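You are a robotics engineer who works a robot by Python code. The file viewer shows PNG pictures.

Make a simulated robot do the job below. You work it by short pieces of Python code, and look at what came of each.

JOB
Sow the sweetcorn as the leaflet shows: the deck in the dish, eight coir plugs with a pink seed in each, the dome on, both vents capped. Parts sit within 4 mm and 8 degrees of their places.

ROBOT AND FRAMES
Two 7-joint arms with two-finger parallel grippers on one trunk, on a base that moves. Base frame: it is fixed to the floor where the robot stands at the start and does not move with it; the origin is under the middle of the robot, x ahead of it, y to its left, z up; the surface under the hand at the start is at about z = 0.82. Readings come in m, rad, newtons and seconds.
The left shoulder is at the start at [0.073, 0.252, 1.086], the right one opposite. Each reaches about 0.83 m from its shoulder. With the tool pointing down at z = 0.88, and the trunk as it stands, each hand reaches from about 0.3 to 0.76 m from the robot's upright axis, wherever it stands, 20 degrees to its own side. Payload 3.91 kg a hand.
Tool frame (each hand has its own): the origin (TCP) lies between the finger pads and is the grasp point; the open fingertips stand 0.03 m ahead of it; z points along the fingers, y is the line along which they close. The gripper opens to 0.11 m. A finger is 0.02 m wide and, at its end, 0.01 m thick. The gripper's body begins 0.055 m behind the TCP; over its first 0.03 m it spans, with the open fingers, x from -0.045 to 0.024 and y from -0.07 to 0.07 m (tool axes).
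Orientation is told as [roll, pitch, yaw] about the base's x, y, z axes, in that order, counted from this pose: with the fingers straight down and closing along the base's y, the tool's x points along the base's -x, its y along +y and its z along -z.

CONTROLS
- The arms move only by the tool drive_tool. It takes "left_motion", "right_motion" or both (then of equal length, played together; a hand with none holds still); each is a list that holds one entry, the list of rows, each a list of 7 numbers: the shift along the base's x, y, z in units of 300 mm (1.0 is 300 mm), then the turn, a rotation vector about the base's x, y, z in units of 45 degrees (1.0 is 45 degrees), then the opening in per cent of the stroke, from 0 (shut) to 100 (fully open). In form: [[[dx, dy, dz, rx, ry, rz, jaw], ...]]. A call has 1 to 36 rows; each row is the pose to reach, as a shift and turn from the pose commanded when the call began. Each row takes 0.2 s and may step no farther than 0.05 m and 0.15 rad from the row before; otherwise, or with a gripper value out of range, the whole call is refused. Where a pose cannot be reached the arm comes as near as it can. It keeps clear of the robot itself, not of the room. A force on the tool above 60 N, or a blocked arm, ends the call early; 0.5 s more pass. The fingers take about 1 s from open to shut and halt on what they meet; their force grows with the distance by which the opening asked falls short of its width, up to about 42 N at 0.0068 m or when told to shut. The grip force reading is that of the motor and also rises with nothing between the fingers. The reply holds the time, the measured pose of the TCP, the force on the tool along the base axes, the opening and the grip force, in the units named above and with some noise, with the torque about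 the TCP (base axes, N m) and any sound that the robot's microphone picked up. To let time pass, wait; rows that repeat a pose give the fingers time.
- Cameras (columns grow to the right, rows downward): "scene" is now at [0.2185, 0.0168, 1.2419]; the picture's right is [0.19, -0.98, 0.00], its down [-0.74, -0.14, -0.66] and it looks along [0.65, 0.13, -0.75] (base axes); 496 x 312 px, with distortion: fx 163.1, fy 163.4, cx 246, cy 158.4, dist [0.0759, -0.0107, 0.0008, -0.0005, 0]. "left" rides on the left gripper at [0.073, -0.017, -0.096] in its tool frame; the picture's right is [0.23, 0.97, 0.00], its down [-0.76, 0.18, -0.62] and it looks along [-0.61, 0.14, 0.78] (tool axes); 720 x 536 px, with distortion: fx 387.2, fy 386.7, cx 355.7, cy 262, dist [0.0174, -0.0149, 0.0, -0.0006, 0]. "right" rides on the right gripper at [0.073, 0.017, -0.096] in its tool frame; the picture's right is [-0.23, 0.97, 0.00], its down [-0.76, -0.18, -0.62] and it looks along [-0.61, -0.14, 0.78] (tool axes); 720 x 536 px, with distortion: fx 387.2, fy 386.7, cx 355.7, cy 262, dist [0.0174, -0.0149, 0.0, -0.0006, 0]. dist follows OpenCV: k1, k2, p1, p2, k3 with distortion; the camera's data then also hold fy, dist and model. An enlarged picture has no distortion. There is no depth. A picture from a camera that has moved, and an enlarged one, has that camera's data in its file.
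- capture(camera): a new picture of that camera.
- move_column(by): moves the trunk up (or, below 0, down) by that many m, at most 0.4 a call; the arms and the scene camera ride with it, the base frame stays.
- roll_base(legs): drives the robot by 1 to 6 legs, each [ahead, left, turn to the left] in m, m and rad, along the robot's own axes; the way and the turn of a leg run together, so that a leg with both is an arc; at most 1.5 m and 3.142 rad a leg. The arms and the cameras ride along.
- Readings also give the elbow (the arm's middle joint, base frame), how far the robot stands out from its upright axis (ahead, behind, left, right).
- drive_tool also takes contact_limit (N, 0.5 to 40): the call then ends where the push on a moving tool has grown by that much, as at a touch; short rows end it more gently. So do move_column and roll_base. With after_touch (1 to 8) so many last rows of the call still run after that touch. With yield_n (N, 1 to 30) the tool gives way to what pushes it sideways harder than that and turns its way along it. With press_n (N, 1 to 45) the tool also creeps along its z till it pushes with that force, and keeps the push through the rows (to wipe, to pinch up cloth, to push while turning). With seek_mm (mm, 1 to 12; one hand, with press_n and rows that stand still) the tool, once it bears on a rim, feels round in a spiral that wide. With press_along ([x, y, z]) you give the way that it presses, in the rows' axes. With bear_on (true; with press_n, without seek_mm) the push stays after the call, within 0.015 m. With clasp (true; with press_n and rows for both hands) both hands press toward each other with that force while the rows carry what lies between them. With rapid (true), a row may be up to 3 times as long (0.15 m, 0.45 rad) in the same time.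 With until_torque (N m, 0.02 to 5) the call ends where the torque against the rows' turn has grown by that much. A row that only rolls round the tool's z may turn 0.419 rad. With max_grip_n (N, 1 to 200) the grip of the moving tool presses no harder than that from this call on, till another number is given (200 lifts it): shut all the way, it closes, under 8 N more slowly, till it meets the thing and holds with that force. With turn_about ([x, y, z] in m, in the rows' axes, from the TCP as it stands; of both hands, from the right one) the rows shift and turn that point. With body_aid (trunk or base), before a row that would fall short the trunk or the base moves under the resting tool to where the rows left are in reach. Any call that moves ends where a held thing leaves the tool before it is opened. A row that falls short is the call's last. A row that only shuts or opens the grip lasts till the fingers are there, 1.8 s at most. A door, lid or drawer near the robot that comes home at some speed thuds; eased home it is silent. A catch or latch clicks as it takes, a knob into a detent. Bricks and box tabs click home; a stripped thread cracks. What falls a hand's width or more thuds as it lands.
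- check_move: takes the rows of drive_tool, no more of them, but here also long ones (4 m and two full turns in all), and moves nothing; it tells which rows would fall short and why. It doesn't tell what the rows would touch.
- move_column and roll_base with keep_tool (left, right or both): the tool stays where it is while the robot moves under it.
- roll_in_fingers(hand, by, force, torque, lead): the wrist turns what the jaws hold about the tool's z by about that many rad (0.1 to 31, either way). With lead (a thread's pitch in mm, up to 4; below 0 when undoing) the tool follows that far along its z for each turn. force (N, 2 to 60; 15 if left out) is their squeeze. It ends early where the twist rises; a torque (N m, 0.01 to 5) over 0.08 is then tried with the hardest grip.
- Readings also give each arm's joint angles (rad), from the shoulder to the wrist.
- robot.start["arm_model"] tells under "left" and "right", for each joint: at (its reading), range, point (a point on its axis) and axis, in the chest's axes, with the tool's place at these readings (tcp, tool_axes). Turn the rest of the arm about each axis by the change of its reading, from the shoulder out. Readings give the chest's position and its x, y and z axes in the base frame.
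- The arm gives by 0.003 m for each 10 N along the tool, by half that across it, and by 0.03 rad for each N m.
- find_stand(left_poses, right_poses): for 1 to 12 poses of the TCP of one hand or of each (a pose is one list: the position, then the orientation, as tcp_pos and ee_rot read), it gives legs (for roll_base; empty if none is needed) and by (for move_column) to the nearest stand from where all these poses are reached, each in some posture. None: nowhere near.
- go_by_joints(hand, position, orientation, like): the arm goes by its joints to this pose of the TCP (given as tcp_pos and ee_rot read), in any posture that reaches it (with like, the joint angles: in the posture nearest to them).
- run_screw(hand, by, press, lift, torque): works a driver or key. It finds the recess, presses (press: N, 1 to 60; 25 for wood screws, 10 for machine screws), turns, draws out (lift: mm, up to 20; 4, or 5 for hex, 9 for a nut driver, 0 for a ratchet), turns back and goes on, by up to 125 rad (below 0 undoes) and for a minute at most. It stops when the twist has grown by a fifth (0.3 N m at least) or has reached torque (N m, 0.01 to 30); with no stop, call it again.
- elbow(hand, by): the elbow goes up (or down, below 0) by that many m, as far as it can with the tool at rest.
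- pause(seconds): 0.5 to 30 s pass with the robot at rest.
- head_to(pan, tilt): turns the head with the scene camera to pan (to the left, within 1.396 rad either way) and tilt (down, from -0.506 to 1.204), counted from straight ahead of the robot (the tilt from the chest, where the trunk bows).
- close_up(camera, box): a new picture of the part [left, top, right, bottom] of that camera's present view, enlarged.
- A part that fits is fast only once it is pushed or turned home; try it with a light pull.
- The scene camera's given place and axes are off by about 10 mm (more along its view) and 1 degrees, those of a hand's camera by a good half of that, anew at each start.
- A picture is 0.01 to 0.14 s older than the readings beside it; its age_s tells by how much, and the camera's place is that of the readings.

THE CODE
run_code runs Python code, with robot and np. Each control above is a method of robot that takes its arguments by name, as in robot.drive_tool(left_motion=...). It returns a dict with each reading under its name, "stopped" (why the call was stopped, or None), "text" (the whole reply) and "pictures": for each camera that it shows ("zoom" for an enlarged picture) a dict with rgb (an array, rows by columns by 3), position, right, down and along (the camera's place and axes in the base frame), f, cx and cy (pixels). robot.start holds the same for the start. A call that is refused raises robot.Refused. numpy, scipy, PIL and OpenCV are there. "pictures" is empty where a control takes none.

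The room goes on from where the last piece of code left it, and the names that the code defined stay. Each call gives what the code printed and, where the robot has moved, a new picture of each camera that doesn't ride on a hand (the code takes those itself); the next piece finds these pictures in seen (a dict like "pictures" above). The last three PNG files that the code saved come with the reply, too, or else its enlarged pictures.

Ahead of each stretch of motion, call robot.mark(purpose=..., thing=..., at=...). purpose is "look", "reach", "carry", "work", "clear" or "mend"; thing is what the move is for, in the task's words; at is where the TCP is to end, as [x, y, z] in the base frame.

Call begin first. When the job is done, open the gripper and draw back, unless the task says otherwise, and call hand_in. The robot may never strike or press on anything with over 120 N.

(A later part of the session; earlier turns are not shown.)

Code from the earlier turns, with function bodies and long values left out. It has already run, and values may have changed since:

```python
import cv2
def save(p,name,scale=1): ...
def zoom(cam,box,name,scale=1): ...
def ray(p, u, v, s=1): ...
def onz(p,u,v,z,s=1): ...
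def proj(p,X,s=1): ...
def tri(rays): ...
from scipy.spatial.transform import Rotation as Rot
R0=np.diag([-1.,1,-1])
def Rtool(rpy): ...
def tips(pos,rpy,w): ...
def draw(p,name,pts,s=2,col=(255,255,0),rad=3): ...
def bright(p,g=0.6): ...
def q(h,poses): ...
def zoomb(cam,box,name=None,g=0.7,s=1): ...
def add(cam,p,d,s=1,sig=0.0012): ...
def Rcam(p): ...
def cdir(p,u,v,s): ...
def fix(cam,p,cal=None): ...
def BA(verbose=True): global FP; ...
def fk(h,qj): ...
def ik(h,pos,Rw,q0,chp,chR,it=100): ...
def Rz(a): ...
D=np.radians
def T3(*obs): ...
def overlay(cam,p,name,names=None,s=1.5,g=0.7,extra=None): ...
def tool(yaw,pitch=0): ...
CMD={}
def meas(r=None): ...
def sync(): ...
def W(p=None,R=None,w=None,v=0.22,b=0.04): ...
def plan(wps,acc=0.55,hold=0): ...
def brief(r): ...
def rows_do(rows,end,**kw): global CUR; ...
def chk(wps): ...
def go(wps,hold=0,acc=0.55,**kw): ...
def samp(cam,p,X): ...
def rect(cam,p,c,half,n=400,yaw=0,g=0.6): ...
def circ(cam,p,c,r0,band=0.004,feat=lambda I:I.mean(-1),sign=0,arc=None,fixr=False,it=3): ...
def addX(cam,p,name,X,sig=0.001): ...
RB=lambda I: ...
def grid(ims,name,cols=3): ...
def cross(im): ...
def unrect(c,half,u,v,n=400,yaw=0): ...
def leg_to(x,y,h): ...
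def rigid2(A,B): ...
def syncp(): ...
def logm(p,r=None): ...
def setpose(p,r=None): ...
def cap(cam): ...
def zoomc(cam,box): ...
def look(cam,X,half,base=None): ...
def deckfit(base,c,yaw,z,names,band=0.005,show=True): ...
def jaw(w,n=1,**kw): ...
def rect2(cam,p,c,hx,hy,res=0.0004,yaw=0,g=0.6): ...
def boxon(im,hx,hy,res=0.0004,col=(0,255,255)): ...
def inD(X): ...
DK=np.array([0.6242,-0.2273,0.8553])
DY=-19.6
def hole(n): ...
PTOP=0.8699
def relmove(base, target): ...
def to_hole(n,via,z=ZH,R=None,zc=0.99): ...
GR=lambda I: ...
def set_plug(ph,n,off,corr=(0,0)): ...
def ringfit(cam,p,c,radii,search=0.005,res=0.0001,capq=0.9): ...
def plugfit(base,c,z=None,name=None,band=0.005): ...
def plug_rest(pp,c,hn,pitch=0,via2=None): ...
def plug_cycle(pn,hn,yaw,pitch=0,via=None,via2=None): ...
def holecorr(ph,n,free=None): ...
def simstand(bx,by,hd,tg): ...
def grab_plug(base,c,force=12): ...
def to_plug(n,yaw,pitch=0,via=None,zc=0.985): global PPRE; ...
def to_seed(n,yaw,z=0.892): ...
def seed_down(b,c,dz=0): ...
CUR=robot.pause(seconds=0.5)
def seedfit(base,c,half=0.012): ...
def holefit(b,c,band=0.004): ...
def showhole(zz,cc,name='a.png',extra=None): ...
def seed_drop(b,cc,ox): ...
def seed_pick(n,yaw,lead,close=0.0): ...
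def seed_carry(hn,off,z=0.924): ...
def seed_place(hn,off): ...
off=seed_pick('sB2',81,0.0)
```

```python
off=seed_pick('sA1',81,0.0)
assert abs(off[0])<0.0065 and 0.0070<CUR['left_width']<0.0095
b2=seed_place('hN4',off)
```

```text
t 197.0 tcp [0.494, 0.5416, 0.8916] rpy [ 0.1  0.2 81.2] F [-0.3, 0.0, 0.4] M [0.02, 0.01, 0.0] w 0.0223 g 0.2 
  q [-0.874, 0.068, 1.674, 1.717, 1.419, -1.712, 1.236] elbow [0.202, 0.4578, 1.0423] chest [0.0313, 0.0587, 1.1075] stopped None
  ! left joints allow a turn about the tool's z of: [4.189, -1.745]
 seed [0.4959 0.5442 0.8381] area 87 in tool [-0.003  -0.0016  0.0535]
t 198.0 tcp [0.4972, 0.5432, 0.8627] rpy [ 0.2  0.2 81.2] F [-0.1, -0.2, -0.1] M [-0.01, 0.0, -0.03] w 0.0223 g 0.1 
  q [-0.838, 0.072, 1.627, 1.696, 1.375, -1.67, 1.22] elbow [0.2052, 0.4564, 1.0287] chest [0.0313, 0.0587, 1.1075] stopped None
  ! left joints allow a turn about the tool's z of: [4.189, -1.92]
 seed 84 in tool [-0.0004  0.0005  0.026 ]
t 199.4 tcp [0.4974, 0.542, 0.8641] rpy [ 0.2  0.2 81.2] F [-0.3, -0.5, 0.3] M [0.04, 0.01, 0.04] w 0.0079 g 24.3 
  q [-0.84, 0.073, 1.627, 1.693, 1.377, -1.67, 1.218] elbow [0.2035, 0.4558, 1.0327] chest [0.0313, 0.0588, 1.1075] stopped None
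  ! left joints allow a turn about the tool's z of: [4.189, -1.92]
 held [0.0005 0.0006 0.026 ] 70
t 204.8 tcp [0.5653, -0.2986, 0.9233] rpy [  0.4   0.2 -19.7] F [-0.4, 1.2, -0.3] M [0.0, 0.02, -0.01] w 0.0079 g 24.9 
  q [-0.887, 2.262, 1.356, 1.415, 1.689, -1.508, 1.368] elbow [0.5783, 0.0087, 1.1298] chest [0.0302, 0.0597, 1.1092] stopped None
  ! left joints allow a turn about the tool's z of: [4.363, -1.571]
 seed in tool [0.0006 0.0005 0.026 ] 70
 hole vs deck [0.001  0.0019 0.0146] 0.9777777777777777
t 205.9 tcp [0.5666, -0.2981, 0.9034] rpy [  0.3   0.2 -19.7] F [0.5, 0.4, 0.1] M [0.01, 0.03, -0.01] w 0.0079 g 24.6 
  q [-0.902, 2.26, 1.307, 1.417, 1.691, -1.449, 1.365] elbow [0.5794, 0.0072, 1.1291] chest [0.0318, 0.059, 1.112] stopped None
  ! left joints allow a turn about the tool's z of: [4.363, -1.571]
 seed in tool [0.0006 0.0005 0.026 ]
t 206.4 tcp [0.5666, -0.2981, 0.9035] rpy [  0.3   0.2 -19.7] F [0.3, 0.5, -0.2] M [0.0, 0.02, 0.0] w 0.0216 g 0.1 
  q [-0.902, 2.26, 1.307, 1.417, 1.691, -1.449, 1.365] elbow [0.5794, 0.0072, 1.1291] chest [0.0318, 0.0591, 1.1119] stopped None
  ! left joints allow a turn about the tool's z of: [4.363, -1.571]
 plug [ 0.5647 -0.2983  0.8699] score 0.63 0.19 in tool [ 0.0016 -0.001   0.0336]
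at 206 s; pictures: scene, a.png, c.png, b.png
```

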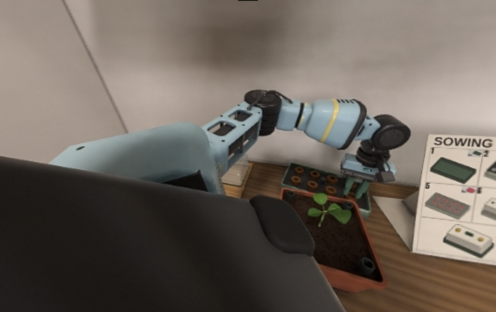

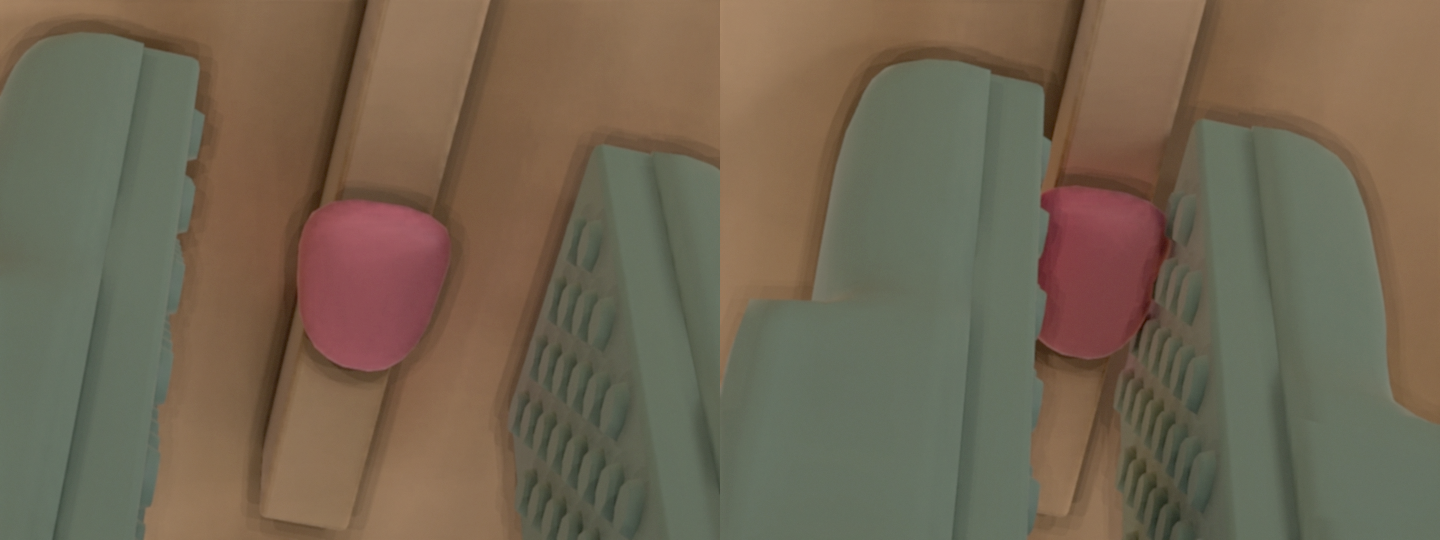

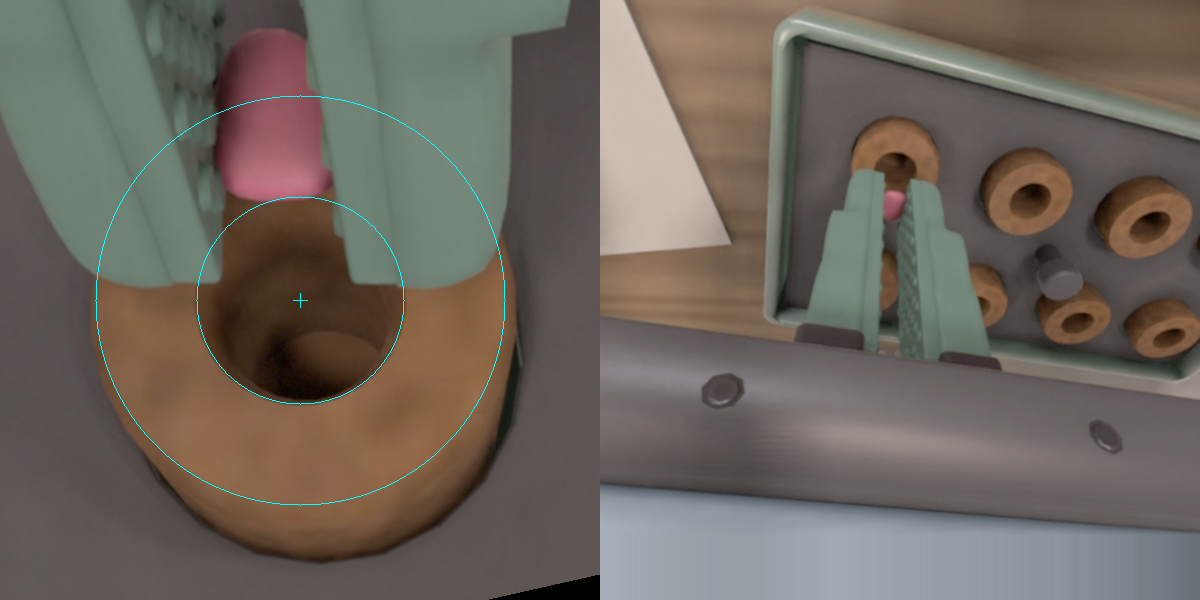

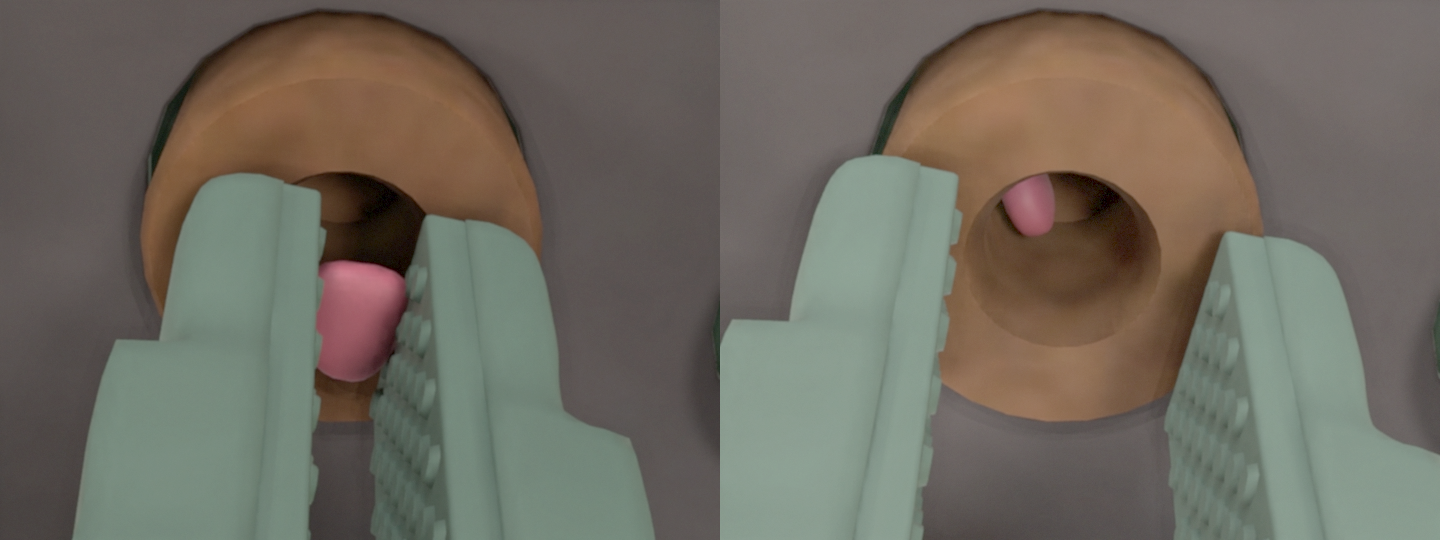

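```python
off=seed_pick('sB1',81,0.0)
assert abs(off[0])<0.0065 and 0.0070<CUR['left_width']<0.0095
b2=seed_place('hN3',off)
```

```text
t 211.8 tcp [0.4508, 0.5472, 0.8899] rpy [ 0.   0.2 81. ] F [0.1, -0.5, -0.1] M [0.01, -0.01, -0.02] w 0.0216 g 0.1 
  q [-0.848, -0.049, 1.705, 1.777, 1.4, -1.733, 1.166] elbow [0.1638, 0.4442, 1.035] chest [0.0313, 0.0587, 1.1094] stopped None
  ! left joints allow a turn about the tool's z of: [4.189, -1.92]
 seed [0.4521 0.5489 0.8381] area 86 in tool [-0.0021 -0.0011  0.0518]
t 212.7 tcp [0.4524, 0.5489, 0.8653] rpy [ 0.   0.1 81. ] F [0.3, 0.7, -0.4] M [0.0, 0.0, -0.02] w 0.0216 g 0.0 
  q [-0.815, -0.049, 1.663, 1.763, 1.356, -1.695, 1.154] elbow [0.1643, 0.4437, 1.0238] chest [0.0314, 0.0588, 1.1094] stopped None
  ! left joints allow a turn about the tool's z of: [4.189, -1.92]
 seed 82 in tool [-0.      0.0005  0.026 ]
t 213.8 tcp [0.4525, 0.5488, 0.8653] rpy [ 0.   0.1 81. ] F [-0.2, -0.8, 0.1] M [0.01, 0.03, 0.01] w 0.0073 g 30.5 
  q [-0.815, -0.049, 1.663, 1.763, 1.356, -1.695, 1.154] elbow [0.1643, 0.4437, 1.0238] chest [0.0314, 0.0588, 1.1094] stopped None
  ! left joints allow a turn about the tool's z of: [4.189, -1.92]
 held [-0.0003  0.0004  0.026 ] 59
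t 219.1 tcp [0.5832, -0.2451, 0.9224] rpy [  0.1   0.2 -19.3] F [0.0, 0.4, 0.0] M [-0.03, 0.03, -0.01] w 0.0072 g 30.0 
  q [-0.876, 2.086, 1.361, 1.581, 1.662, -1.518, 1.368] elbow [0.5944, 0.0634, 1.1289] chest [0.0304, 0.0598, 1.1101] stopped None
  ! left joints allow a turn about the tool's z of: [4.363, -1.571]
 seed in tool [-0.0001  0.0003  0.026 ] 57
 hole vs deck [-0.0001  0.0006  0.0146] 1.0
t 220.1 tcp [0.5842, -0.2418, 0.9036] rpy [  0.    0.1 -19.3] F [0.3, 0.0, -0.8] M [0.0, 0.02, 0.01] w 0.0072 g 29.9 
  q [-0.864, 2.086, 1.29, 1.588, 1.665, -1.456, 1.368] elbow [0.5959, 0.064, 1.1259] chest [0.0303, 0.0599, 1.1104] stopped None
  ! left joints allow a turn about the tool's z of: [4.363, -1.571]
 seed in tool [-0.0002  0.0002  0.026 ]
t 220.7 tcp [0.5843, -0.2418, 0.9035] rpy [  0.2   0.3 -19.9] F [-0.3, -0.6, -0.4] M [0.01, -0.03, 0.01] w 0.0222 g 0.1 
  q [-0.866, 2.086, 1.29, 1.588, 1.665, -1.456, 1.36] elbow [0.5959, 0.064, 1.1259] chest [0.0305, 0.0599, 1.1104] stopped None
  ! left joints allow a turn about the tool's z of: [4.363, -1.571]
 plug [ 0.5844 -0.2419  0.8699] score 0.74 0.24 in tool [-0.0003 -0.0002  0.0336]
at 221 s; pictures: scene, a.png, c.png, b.png
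```

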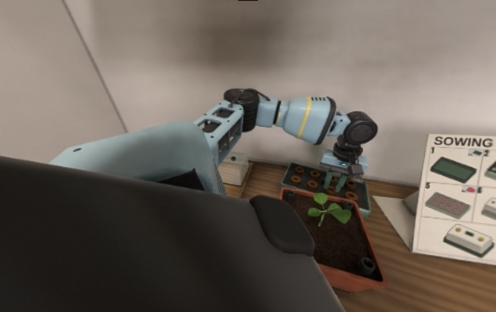

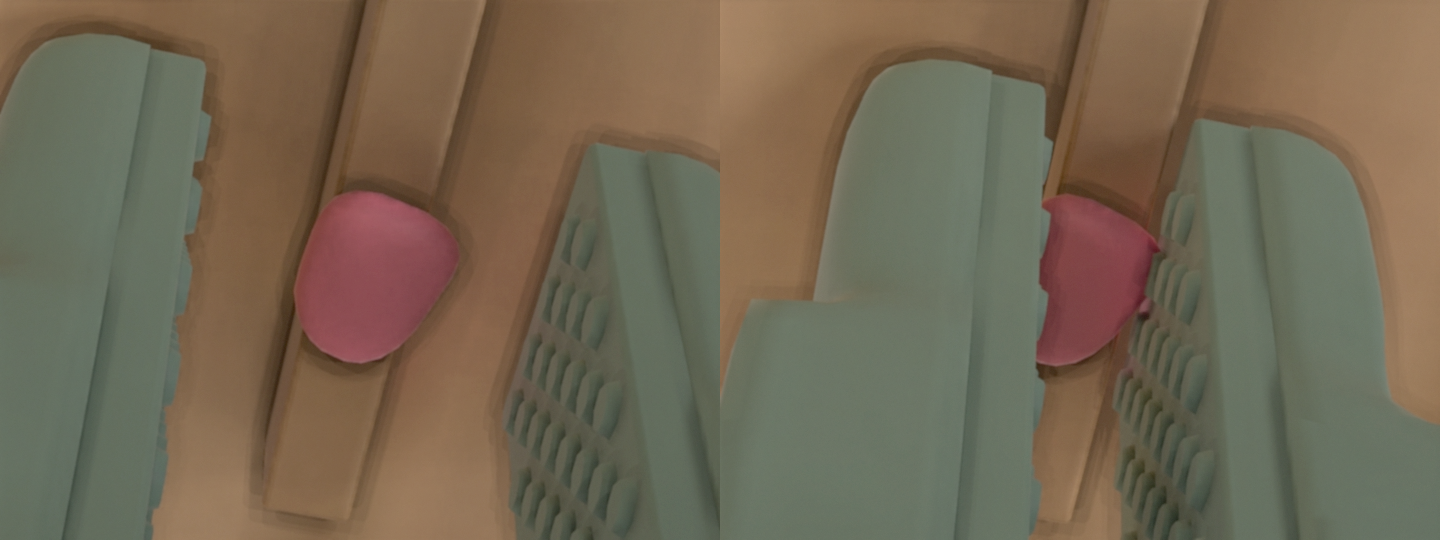

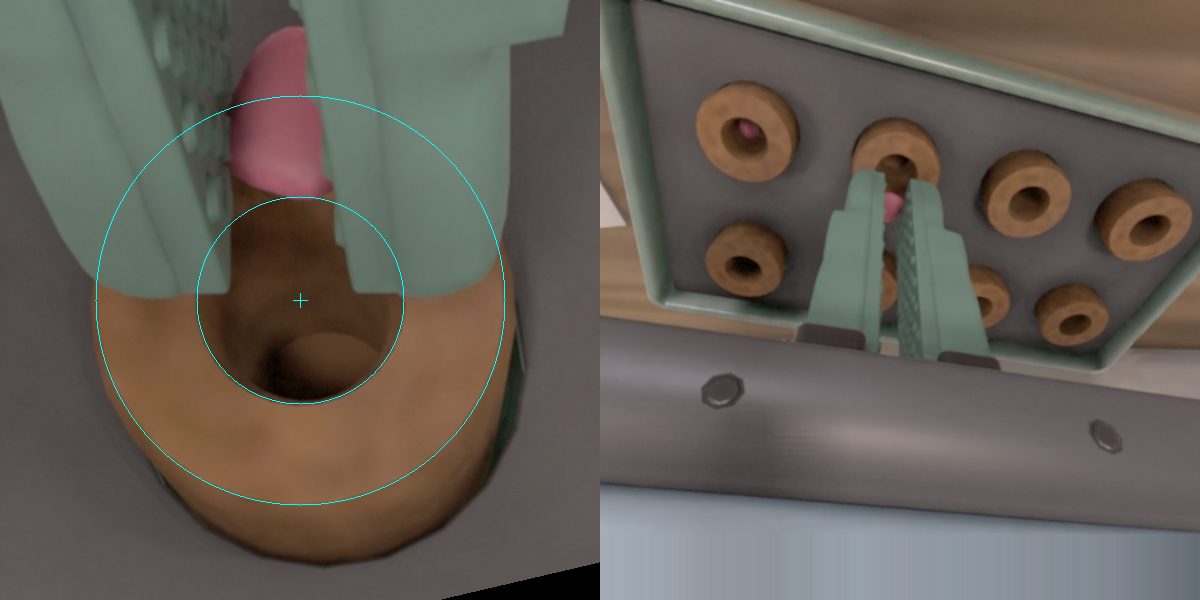

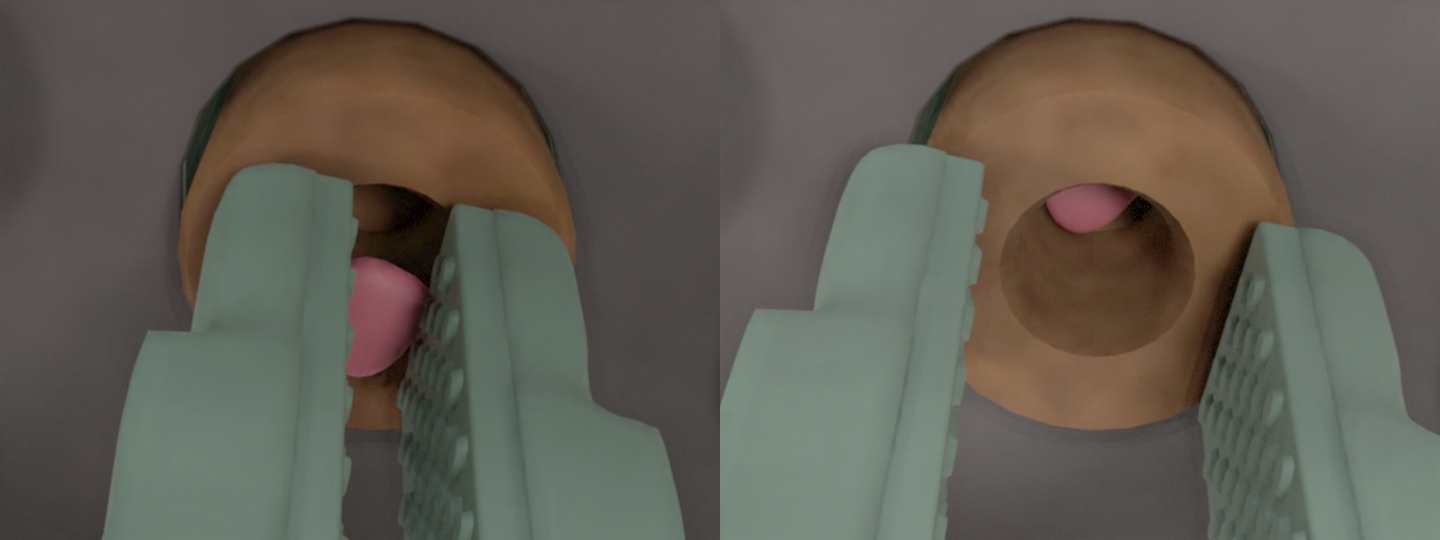

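```python
zq=look('left',[*hole('hN4')[:2],PTOP-0.005],0.02,b2); save(bright(zq,0.5),'c.png')
b,c,area,zz=to_seed('sD',-45,z=0.884)
c,area,zz,pts=seedfit(b,c)
grid([cross(rect('left',zz,c,0.012,600,yaw=-45,g=0.8))],'b.png',1)
```

```text
t 225.4 tcp [0.6239, 0.4761, 0.8833] rpy [  0.1   0.2 -44.9] F [-0.8, -0.2, 0.6] M [0.02, -0.02, -0.03] w 0.0222 g 0.2 
  q [-0.848, 0.415, 1.614, 1.599, 1.389, -1.698, -0.735] elbow [0.3173, 0.46, 1.0366] chest [0.0325, 0.0585, 1.105] stopped None
  ! left joints allow a turn about the tool's z of: [2.269, -3.84]
 seed [0.6264 0.4775 0.8294] area 86 in tool [-0.0009  0.0027  0.0539]
at 225 s; pictures: scene, c.png, b.png
```

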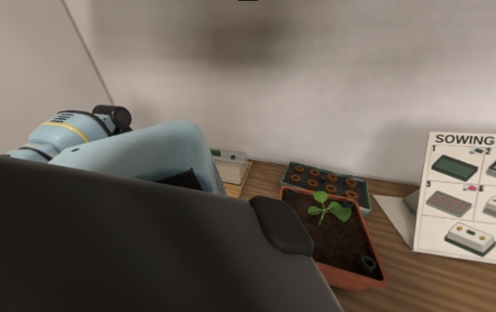

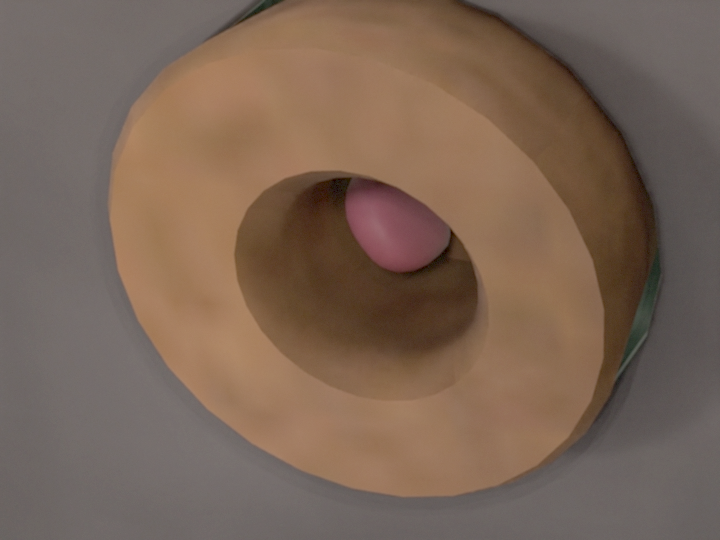

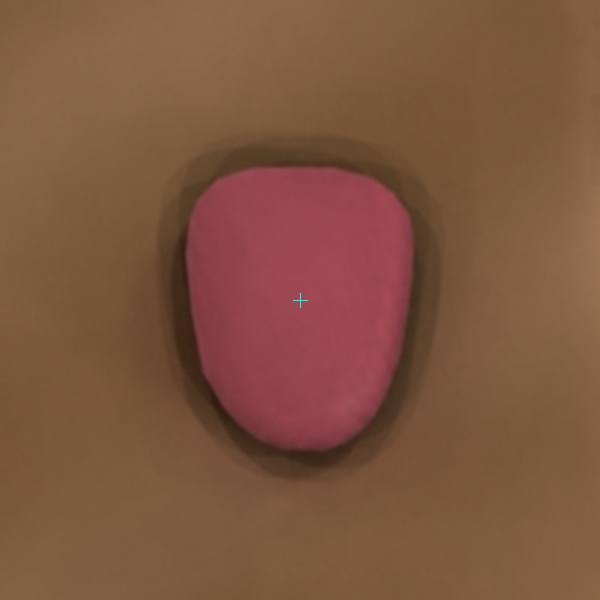

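```python
def flat_pick(b,c,lead,R=None):
    R=CMD['R'] if R is None else R
    c=c-R@np.array([lead,0,0])*[1,1,0]
    t=relmove(b,[c[0],c[1],0.854]); Rk=R
    go([W([t[0],t[1],t[2]+0.016],R,v=0.025,b=0.004),W([t[0],t[1],t[2]+0.008],v=0.02,b=0.001),W(t,v=0.008)],contact_limit=3)
    CMD['R']=Rk
    b=cap('left'); c1,area,z1,pts=seedfit(b,b['tcp']+b['Rt']@np.array([lead,0,0.0285])); off=b['Rt'].T@(c1-b['tcp']); print(' seed',round(area),'in tool',off)
    save(bright(z1),'a.png'); return b,off,z1
b,off,z1=flat_pick(b,c,0.002)
assert CUR['stopped'] and abs(off[0]-0.002)<0.003 and abs(off[1])<0.002 and CUR['left_tcp_pos'][2]<0.8605
def flat_close(z1):
    jaw(0.0,max_grip_n=6)
    b=cap('left'); c2,area,z2,pts=seedfit(b,b['tcp']+b['Rt']@np.array([0,0,0.0285]),0.014); off=b['Rt'].T@(c2-b['tcp']); print(' held',off,round(area))
    grid([bright(z1)['rgb'],bright(z2)['rgb']],'a.png',2); return off
off=flat_close(z1)
```

```text
(resync; off [ 0.0001 -0.0006  0.0036] )
t 227.8 tcp [0.6283, 0.4769, 0.8583] rpy [  0.2   0.1 -44.9] F [-0.1, -0.4, 1.2] M [0.01, 0.04, 0.03] w 0.0222 g 0.0 
  q [-0.815, 0.424, 1.562, 1.571, 1.356, -1.655, -0.747] elbow [0.3187, 0.4577, 1.0292] chest [0.0324, 0.0584, 1.1049] stopped stopped in row 9 (left hand): the force on the tool changed by as much as was asked; the commanded pose now lies on the row's line, as far along as the tool got
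  ! left joints allow a turn about the tool's z of: [2.269, -3.84]
  ! stopped in row 9 (left hand): the force on the tool changed by as much as was asked; the commanded pose now lies on the row's line, as far along as the tool got
 seed 83 in tool [ 0.0024 -0.0011  0.0285]
t 228.9 tcp [0.6283, 0.4769, 0.8583] rpy [  0.2   0.1 -44.9] F [-0.2, -1.2, -0.6] M [0.03, 0.0, 0.05] w 0.0079 g 14.5 
  q [-0.815, 0.424, 1.562, 1.573, 1.356, -1.655, -0.745] elbow [0.3177, 0.4596, 1.0293] chest [0.0324, 0.0585, 1.1049] stopped None
  ! left joints allow a turn about the tool's z of: [2.269, -3.84]
 held [0.0026 0.0003 0.0285] 74
at 229 s; pictures: scene, a.png
```

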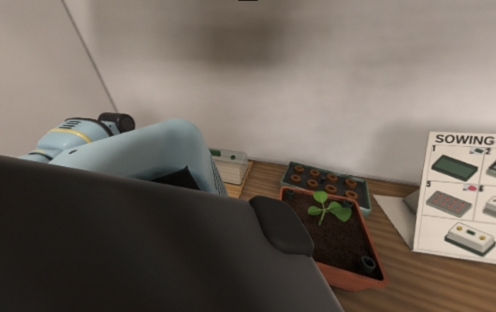

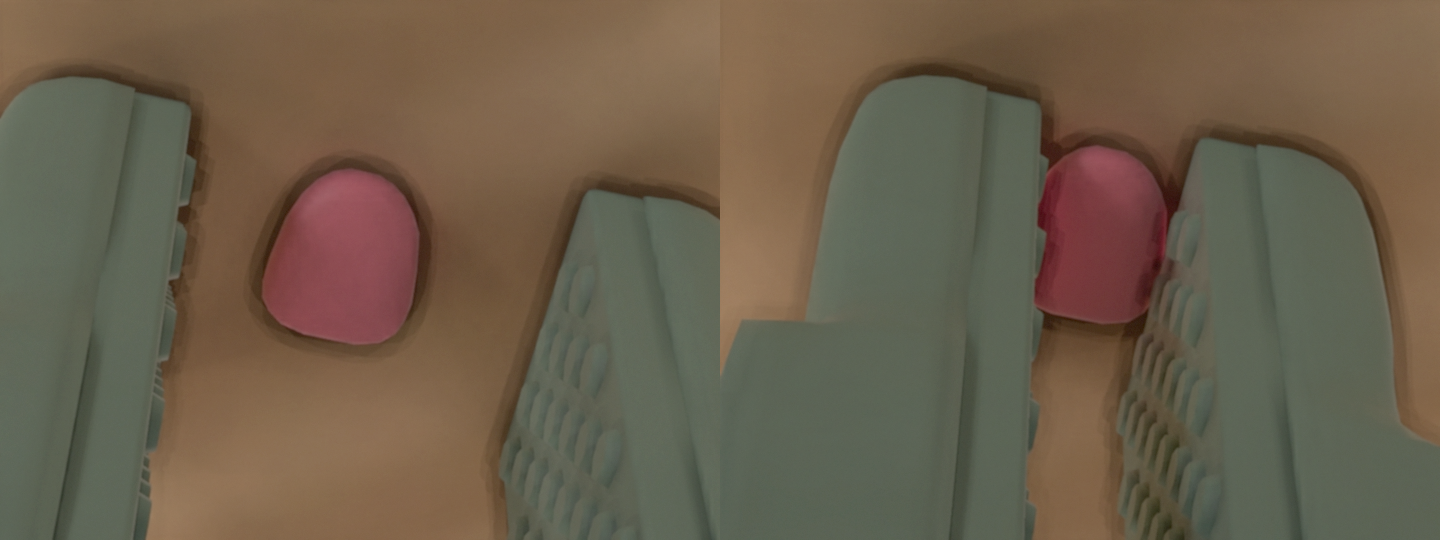

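```python
b2=seed_place('hN2',off)
```

```text
t 233.3 tcp [0.6054, -0.1892, 0.9239] rpy [ -0.1   0.  -19.6] F [0.9, 0.0, 0.0] M [0.04, 0.01, -0.02] w 0.0079 g 14.5 
  q [-0.86, 1.915, 1.391, 1.707, 1.632, -1.559, 1.326] elbow [0.6046, 0.1178, 1.1163] chest [0.0318, 0.0596, 1.1055] stopped None
  ! left joints allow a turn about the tool's z of: [4.189, -1.571]
 seed in tool [0.0025 0.0003 0.0285] 74
 hole vs deck [0.0013 0.0015 0.0146] 0.8222222222222222
t 234.3 tcp [0.6061, -0.1899, 0.9034] rpy [ -0.1   0.  -19.6] F [0.4, 0.1, 0.7] M [0.03, 0.03, 0.03] w 0.0079 g 14.5 
  q [-0.874, 1.915, 1.339, 1.703, 1.621, -1.496, 1.319] elbow [0.6016, 0.1181, 1.1176] chest [0.0309, 0.0585, 1.1077] stopped None
  ! left joints allow a turn about the tool's z of: [4.189, -1.571]
 seed in tool [ 0.0038 -0.      0.026 ]
t 234.9 tcp [0.606, -0.1898, 0.9034] rpy [ -0.1   0.  -19.6] F [-0.1, -0.9, -0.2] M [0.01, 0.01, 0.02] w 0.0218 g 0.1 
  q [-0.874, 1.915, 1.339, 1.705, 1.621, -1.496, 1.319] elbow [0.6016, 0.1181, 1.1176] chest [0.0309, 0.0585, 1.1077] stopped None
  ! left joints allow a turn about the tool's z of: [4.189, -1.571]
 plug [ 0.6032 -0.189   0.8699] score 0.77 0.21 in tool [ 0.0029 -0.0002  0.0335]
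at 235 s; pictures: scene, c.png, b.png
```

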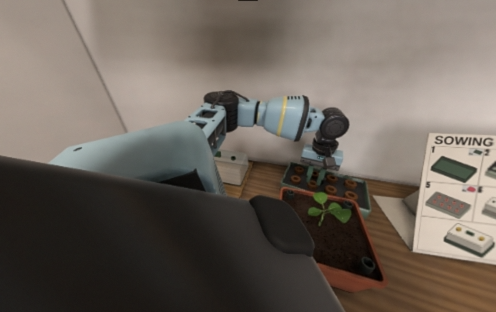

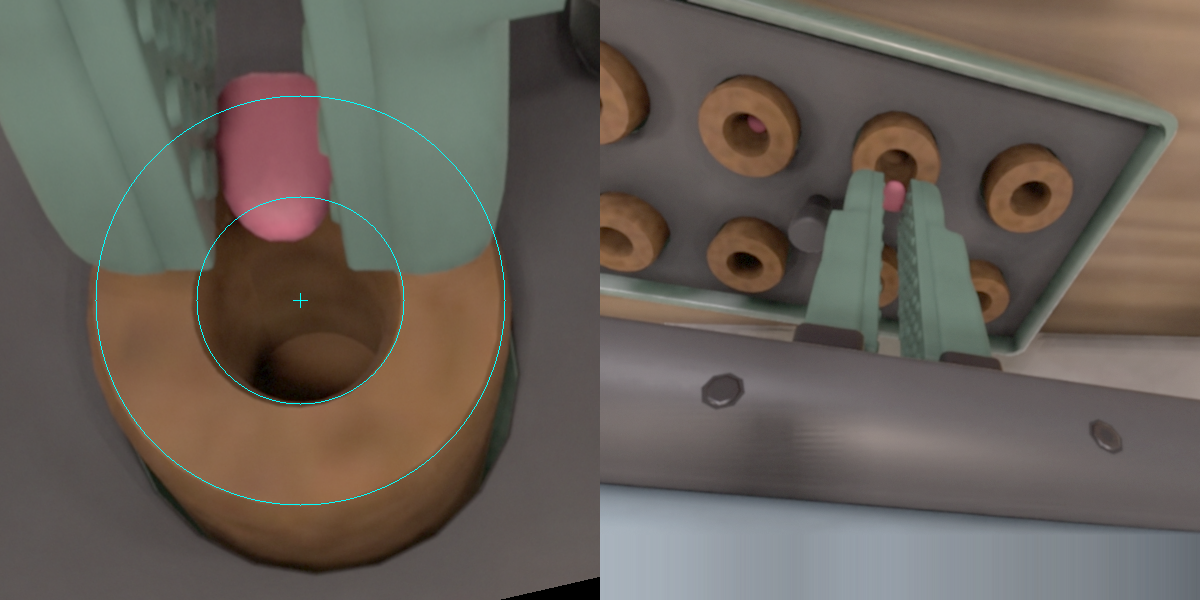

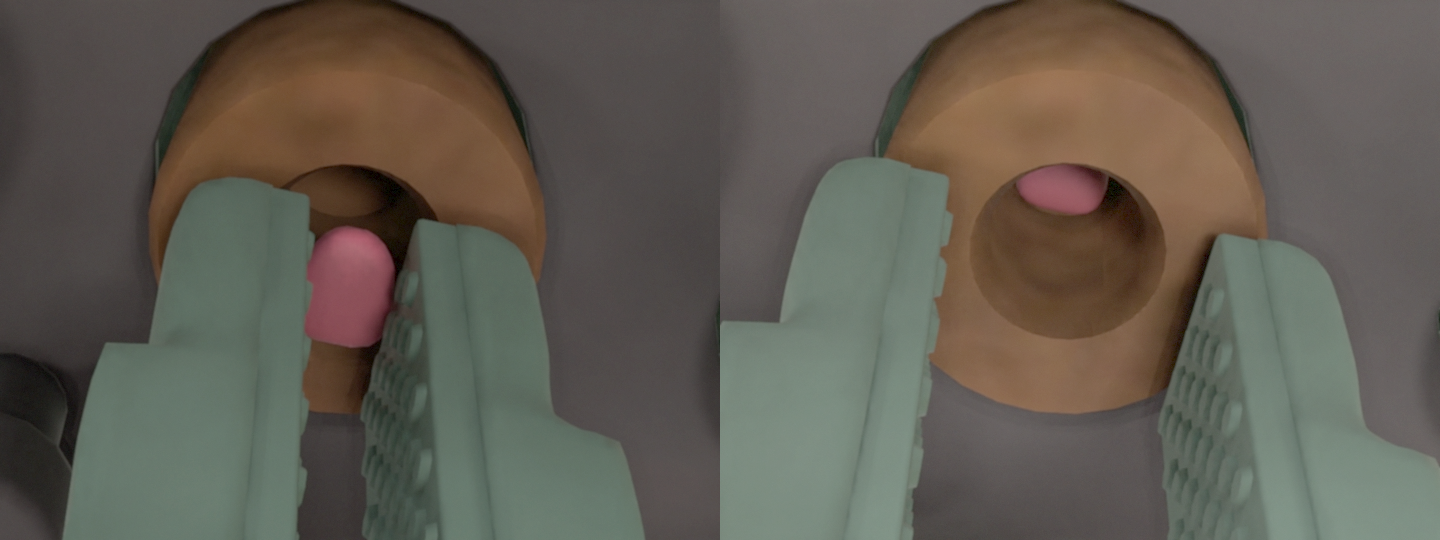

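```python
b,c,area,zz=to_seed('sC',-45,z=0.884)
c,area,zz,pts=seedfit(b,c)
grid([cross(rect('left',zz,c,0.012,600,yaw=-45,g=0.8))],'b.png',1); save(bright(b),'a.png')
```

```text
t 239.2 tcp [0.4349, 0.3574, 0.8817] rpy [ -0.2  -0.1 -45. ] F [1.2, -0.5, -0.2] M [-0.01, 0.05, 0.0] w 0.0218 g 0.1 
  q [-0.815, -0.127, 1.616, 2.447, 1.438, -1.754, -0.433] elbow [0.1409, 0.433, 1.0218] chest [0.0314, 0.0582, 1.1052] stopped None
  ! left joints allow a turn about the tool's z of: [2.443, -3.491]
 seed [0.4352 0.358  0.8295] area 84 in tool [0.0002 0.0008 0.0522]
at 239 s; pictures: scene, b.png, a.png
```

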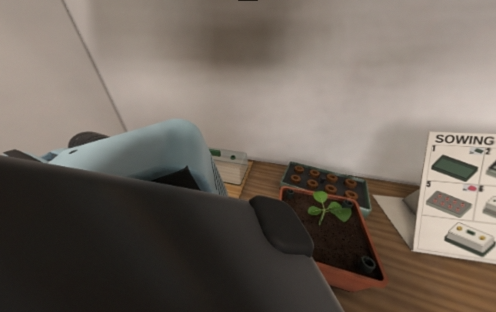

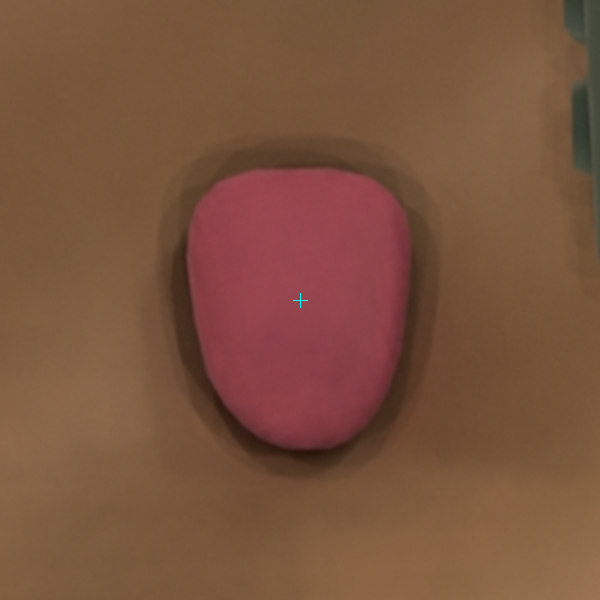

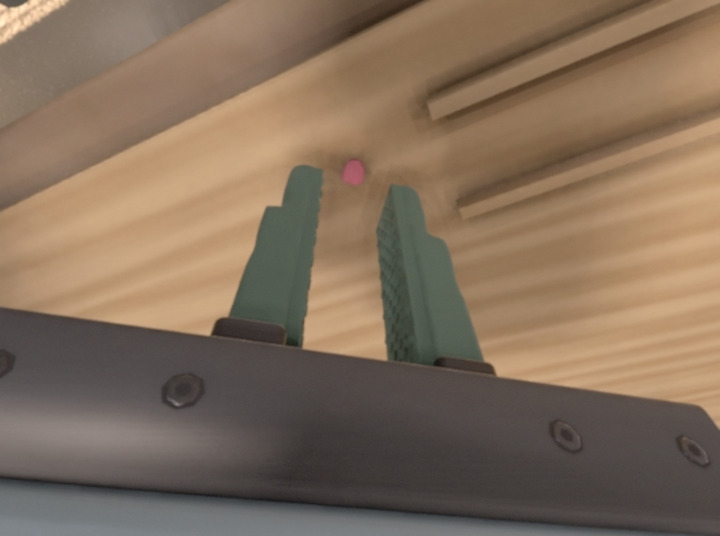

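```python
b,off,z1=flat_pick(b,c,0.002)
assert CUR['stopped'] and abs(off[0]-0.002)<0.003 and abs(off[1])<0.002 and CUR['left_tcp_pos'][2]<0.8605
off=flat_close(z1)
assert abs(off[0])<0.0065 and 0.0070<CUR['left_width']<0.0095
b2=seed_place('hN1',off)
```

```text
(resync; off [-0.0009  0.0013  0.0019] )
t 241.7 tcp [0.4362, 0.3566, 0.8582] rpy [ -0.1  -0.1 -45. ] F [-0.2, 0.6, -0.5] M [0.02, 0.02, 0.03] w 0.0218 g 0.8 
  q [-0.782, -0.134, 1.539, 2.435, 1.351, -1.724, -0.447] elbow [0.1415, 0.4259, 1.0088] chest [0.0314, 0.0582, 1.1052] stopped stopped in row 9 (left hand): the force on the tool changed by as much as was asked; the commanded pose now lies on the row's line, as far along as the tool got
  ! left joints allow a turn about the tool's z of: [2.618, -3.491]
  ! stopped in row 9 (left hand): the force on the tool changed by as much as was asked; the commanded pose now lies on the row's line, as far along as the tool got
 seed 81 in tool [0.0013 0.0001 0.0285]
t 243.4 tcp [0.4363, 0.3567, 0.8583] rpy [  0.1  -0.1 -45. ] F [0.6, -0.3, 1.4] M [0.0, 0.0, 0.0] w 0.0078 g 21.6 
  q [-0.782, -0.136, 1.539, 2.435, 1.351, -1.724, -0.447] elbow [0.1373, 0.4292, 1.0072] chest [0.0314, 0.0582, 1.1052] stopped None
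  ! left joints allow a turn about the tool's z of: [2.618, -3.491]
 held [0.0015 0.0003 0.0285] 69
t 247.5 tcp [0.6238, -0.1363, 0.9237] rpy [ -0.2  -0.1 -19.5] F [-0.1, -0.9, -0.9] M [0.02, -0.02, -0.01] w 0.0078 g 21.6 
  q [-0.834, 1.752, 1.388, 1.801, 1.614, -1.585, 1.26] elbow [0.6017, 0.1709, 1.107] chest [0.0314, 0.0582, 1.1052] stopped None
  ! left joints allow a turn about the tool's z of: [4.189, -1.745]
 seed in tool [0.0015 0.0005 0.0285] 72
 hole vs deck [0.0007 0.0006 0.0146] 0.8333333333333334
t 248.5 tcp [0.6271, -0.1333, 0.9063] rpy [ -0.1   0.1 -19.5] F [-0.9, 0.1, -0.4] M [0.01, 0.01, 0.01] w 0.0078 g 22.4 
  q [-0.857, 1.745, 1.358, 1.801, 1.597, -1.534, 1.255] elbow [0.6007, 0.175, 1.103] chest [0.0314, 0.0582, 1.1052] stopped None
  ! left joints allow a turn about the tool's z of: [4.189, -1.745]
 seed in tool [0.0028 0.0001 0.026 ]
t 249.0 tcp [0.6271, -0.1333, 0.9062] rpy [ -0.1   0.1 -19.5] F [0.5, 0.7, -0.9] M [0.02, 0.0, 0.02] w 0.0214 g 0.1 
  q [-0.857, 1.745, 1.356, 1.801, 1.597, -1.534, 1.255] elbow [0.6007, 0.175, 1.103] chest [0.0314, 0.0582, 1.1052] stopped None
  ! left joints allow a turn about the tool's z of: [4.189, -1.745]
 plug [ 0.6263 -0.1329  0.8699] score 0.77 0.25 in tool [0.0008 0.0002 0.0363]
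at 249 s; pictures: scene, a.png, c.png, b.png
```

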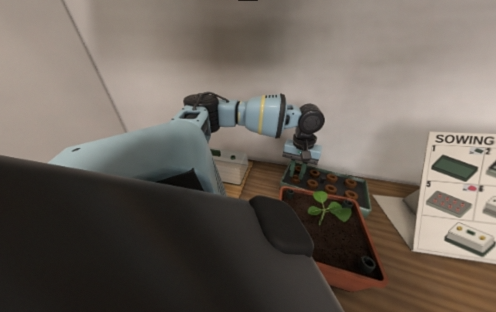

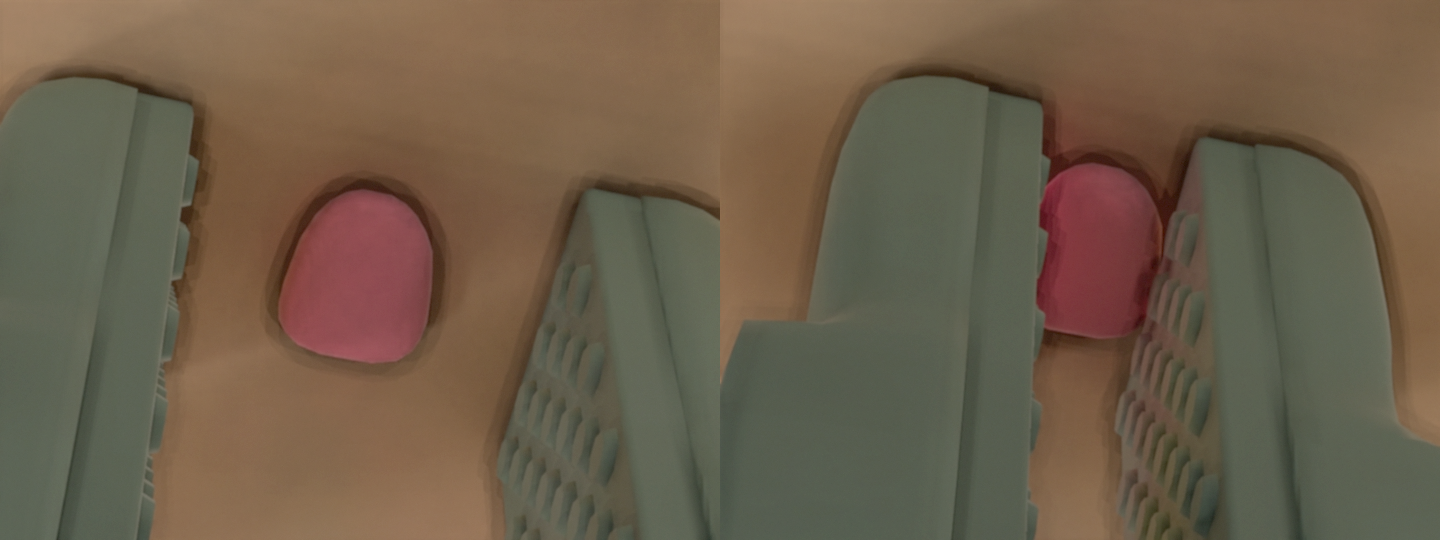

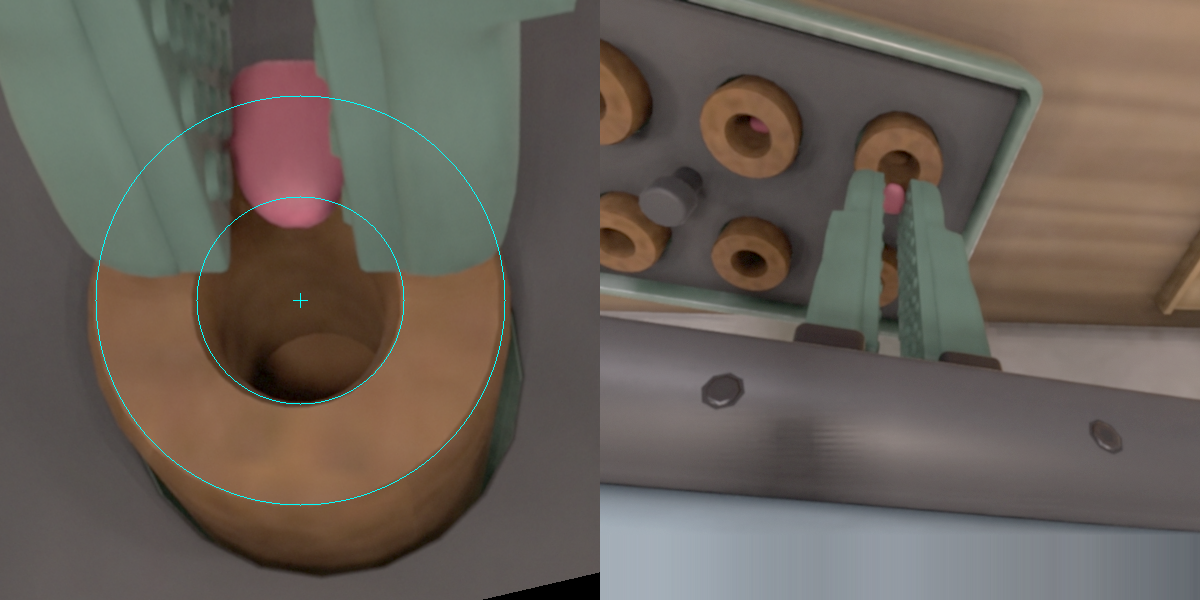

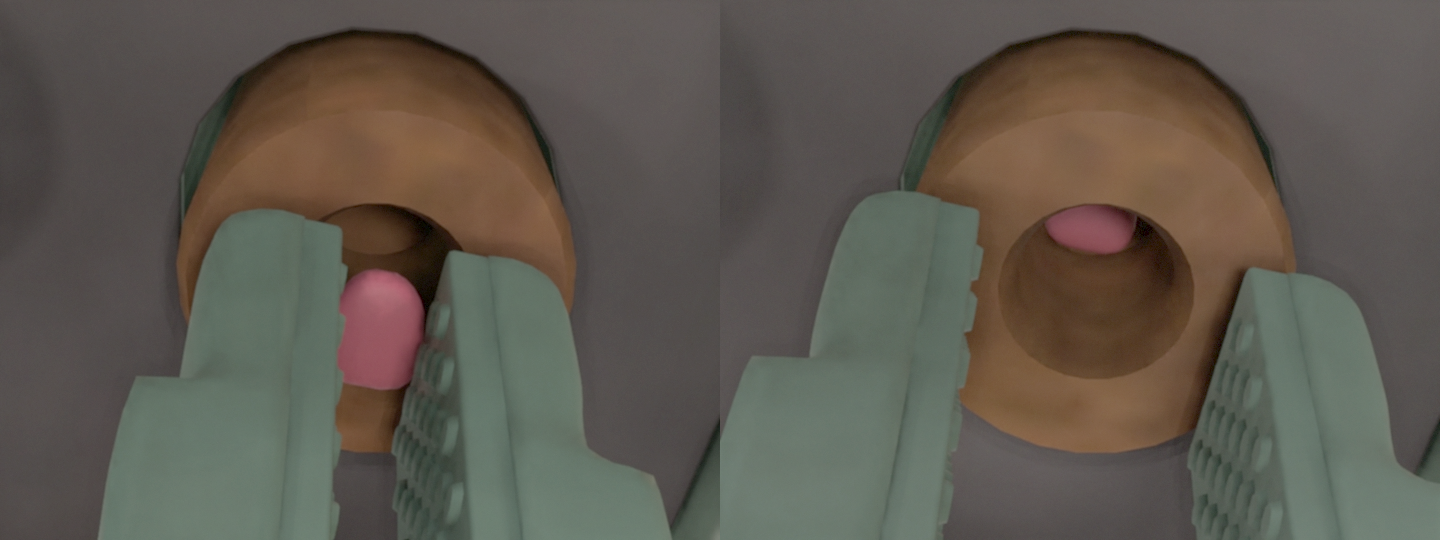

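```python
t=DK+Rz(D(DY))@np.array([0.012,-0.09,0]); t[2]=1.015; p0=CMD['p']
robot.mark(purpose='look',thing='pink seeds in the plugs',at=list(t))
go([W([p0[0],p0[1],0.96],b=0.04),W(t,tool(DY-90),w=0.034)])
pk=cap('left'); save(bright(pk),'a.png',1.3)
ims=[]; ZK={}
for n in ['hN4','hF4']:
    c_,_,ok,zz=plugfit(pk,[*hole(n)[:2],PTOP],band=0.004); print(n,c_-hole(n)); ZK[n]=(c_,zz)
    for dz in (0,0.013):
        im=cross(rect('left',zz,c_-[0,0,dz],0.012,480,yaw=DY,g=0.5)); cv2.circle(im,(240,240),int((0.0087 if dz==0 else 0.004)/0.012*240),(0,255,255),1); ims.append(im)
grid(ims,'b.png',2)
```

```text
t 252.9 tcp [0.6059, -0.3169, 1.015] rpy [   0.     0.3 -109.4] F [-0.1, -0.7, -0.1] M [0.0, 0.01, 0.0] w 0.0333 g 0.1 
  q [-0.792, 2.356, 1.442, 1.126, 1.71, -1.702, -0.382] elbow [0.5637, -0.0147, 1.1606] chest [0.0302, 0.0604, 1.11] stopped None
  ! left joints allow a turn about the tool's z of: [2.618, -3.316]
 plug [ 0.5647 -0.2957  0.8699] score 0.98 0.17 in tool [ 0.0056 -0.0459  0.1451]
hN4 [-0.0002  0.0028  0.0146]
 plug [ 0.6256 -0.3182  0.8699] score 0.94 0.23 in tool [0.0046 0.019  0.1451]
hF4 [0.0004 0.0017 0.0146]
at 253 s; pictures: scene, a.png, b.png
```

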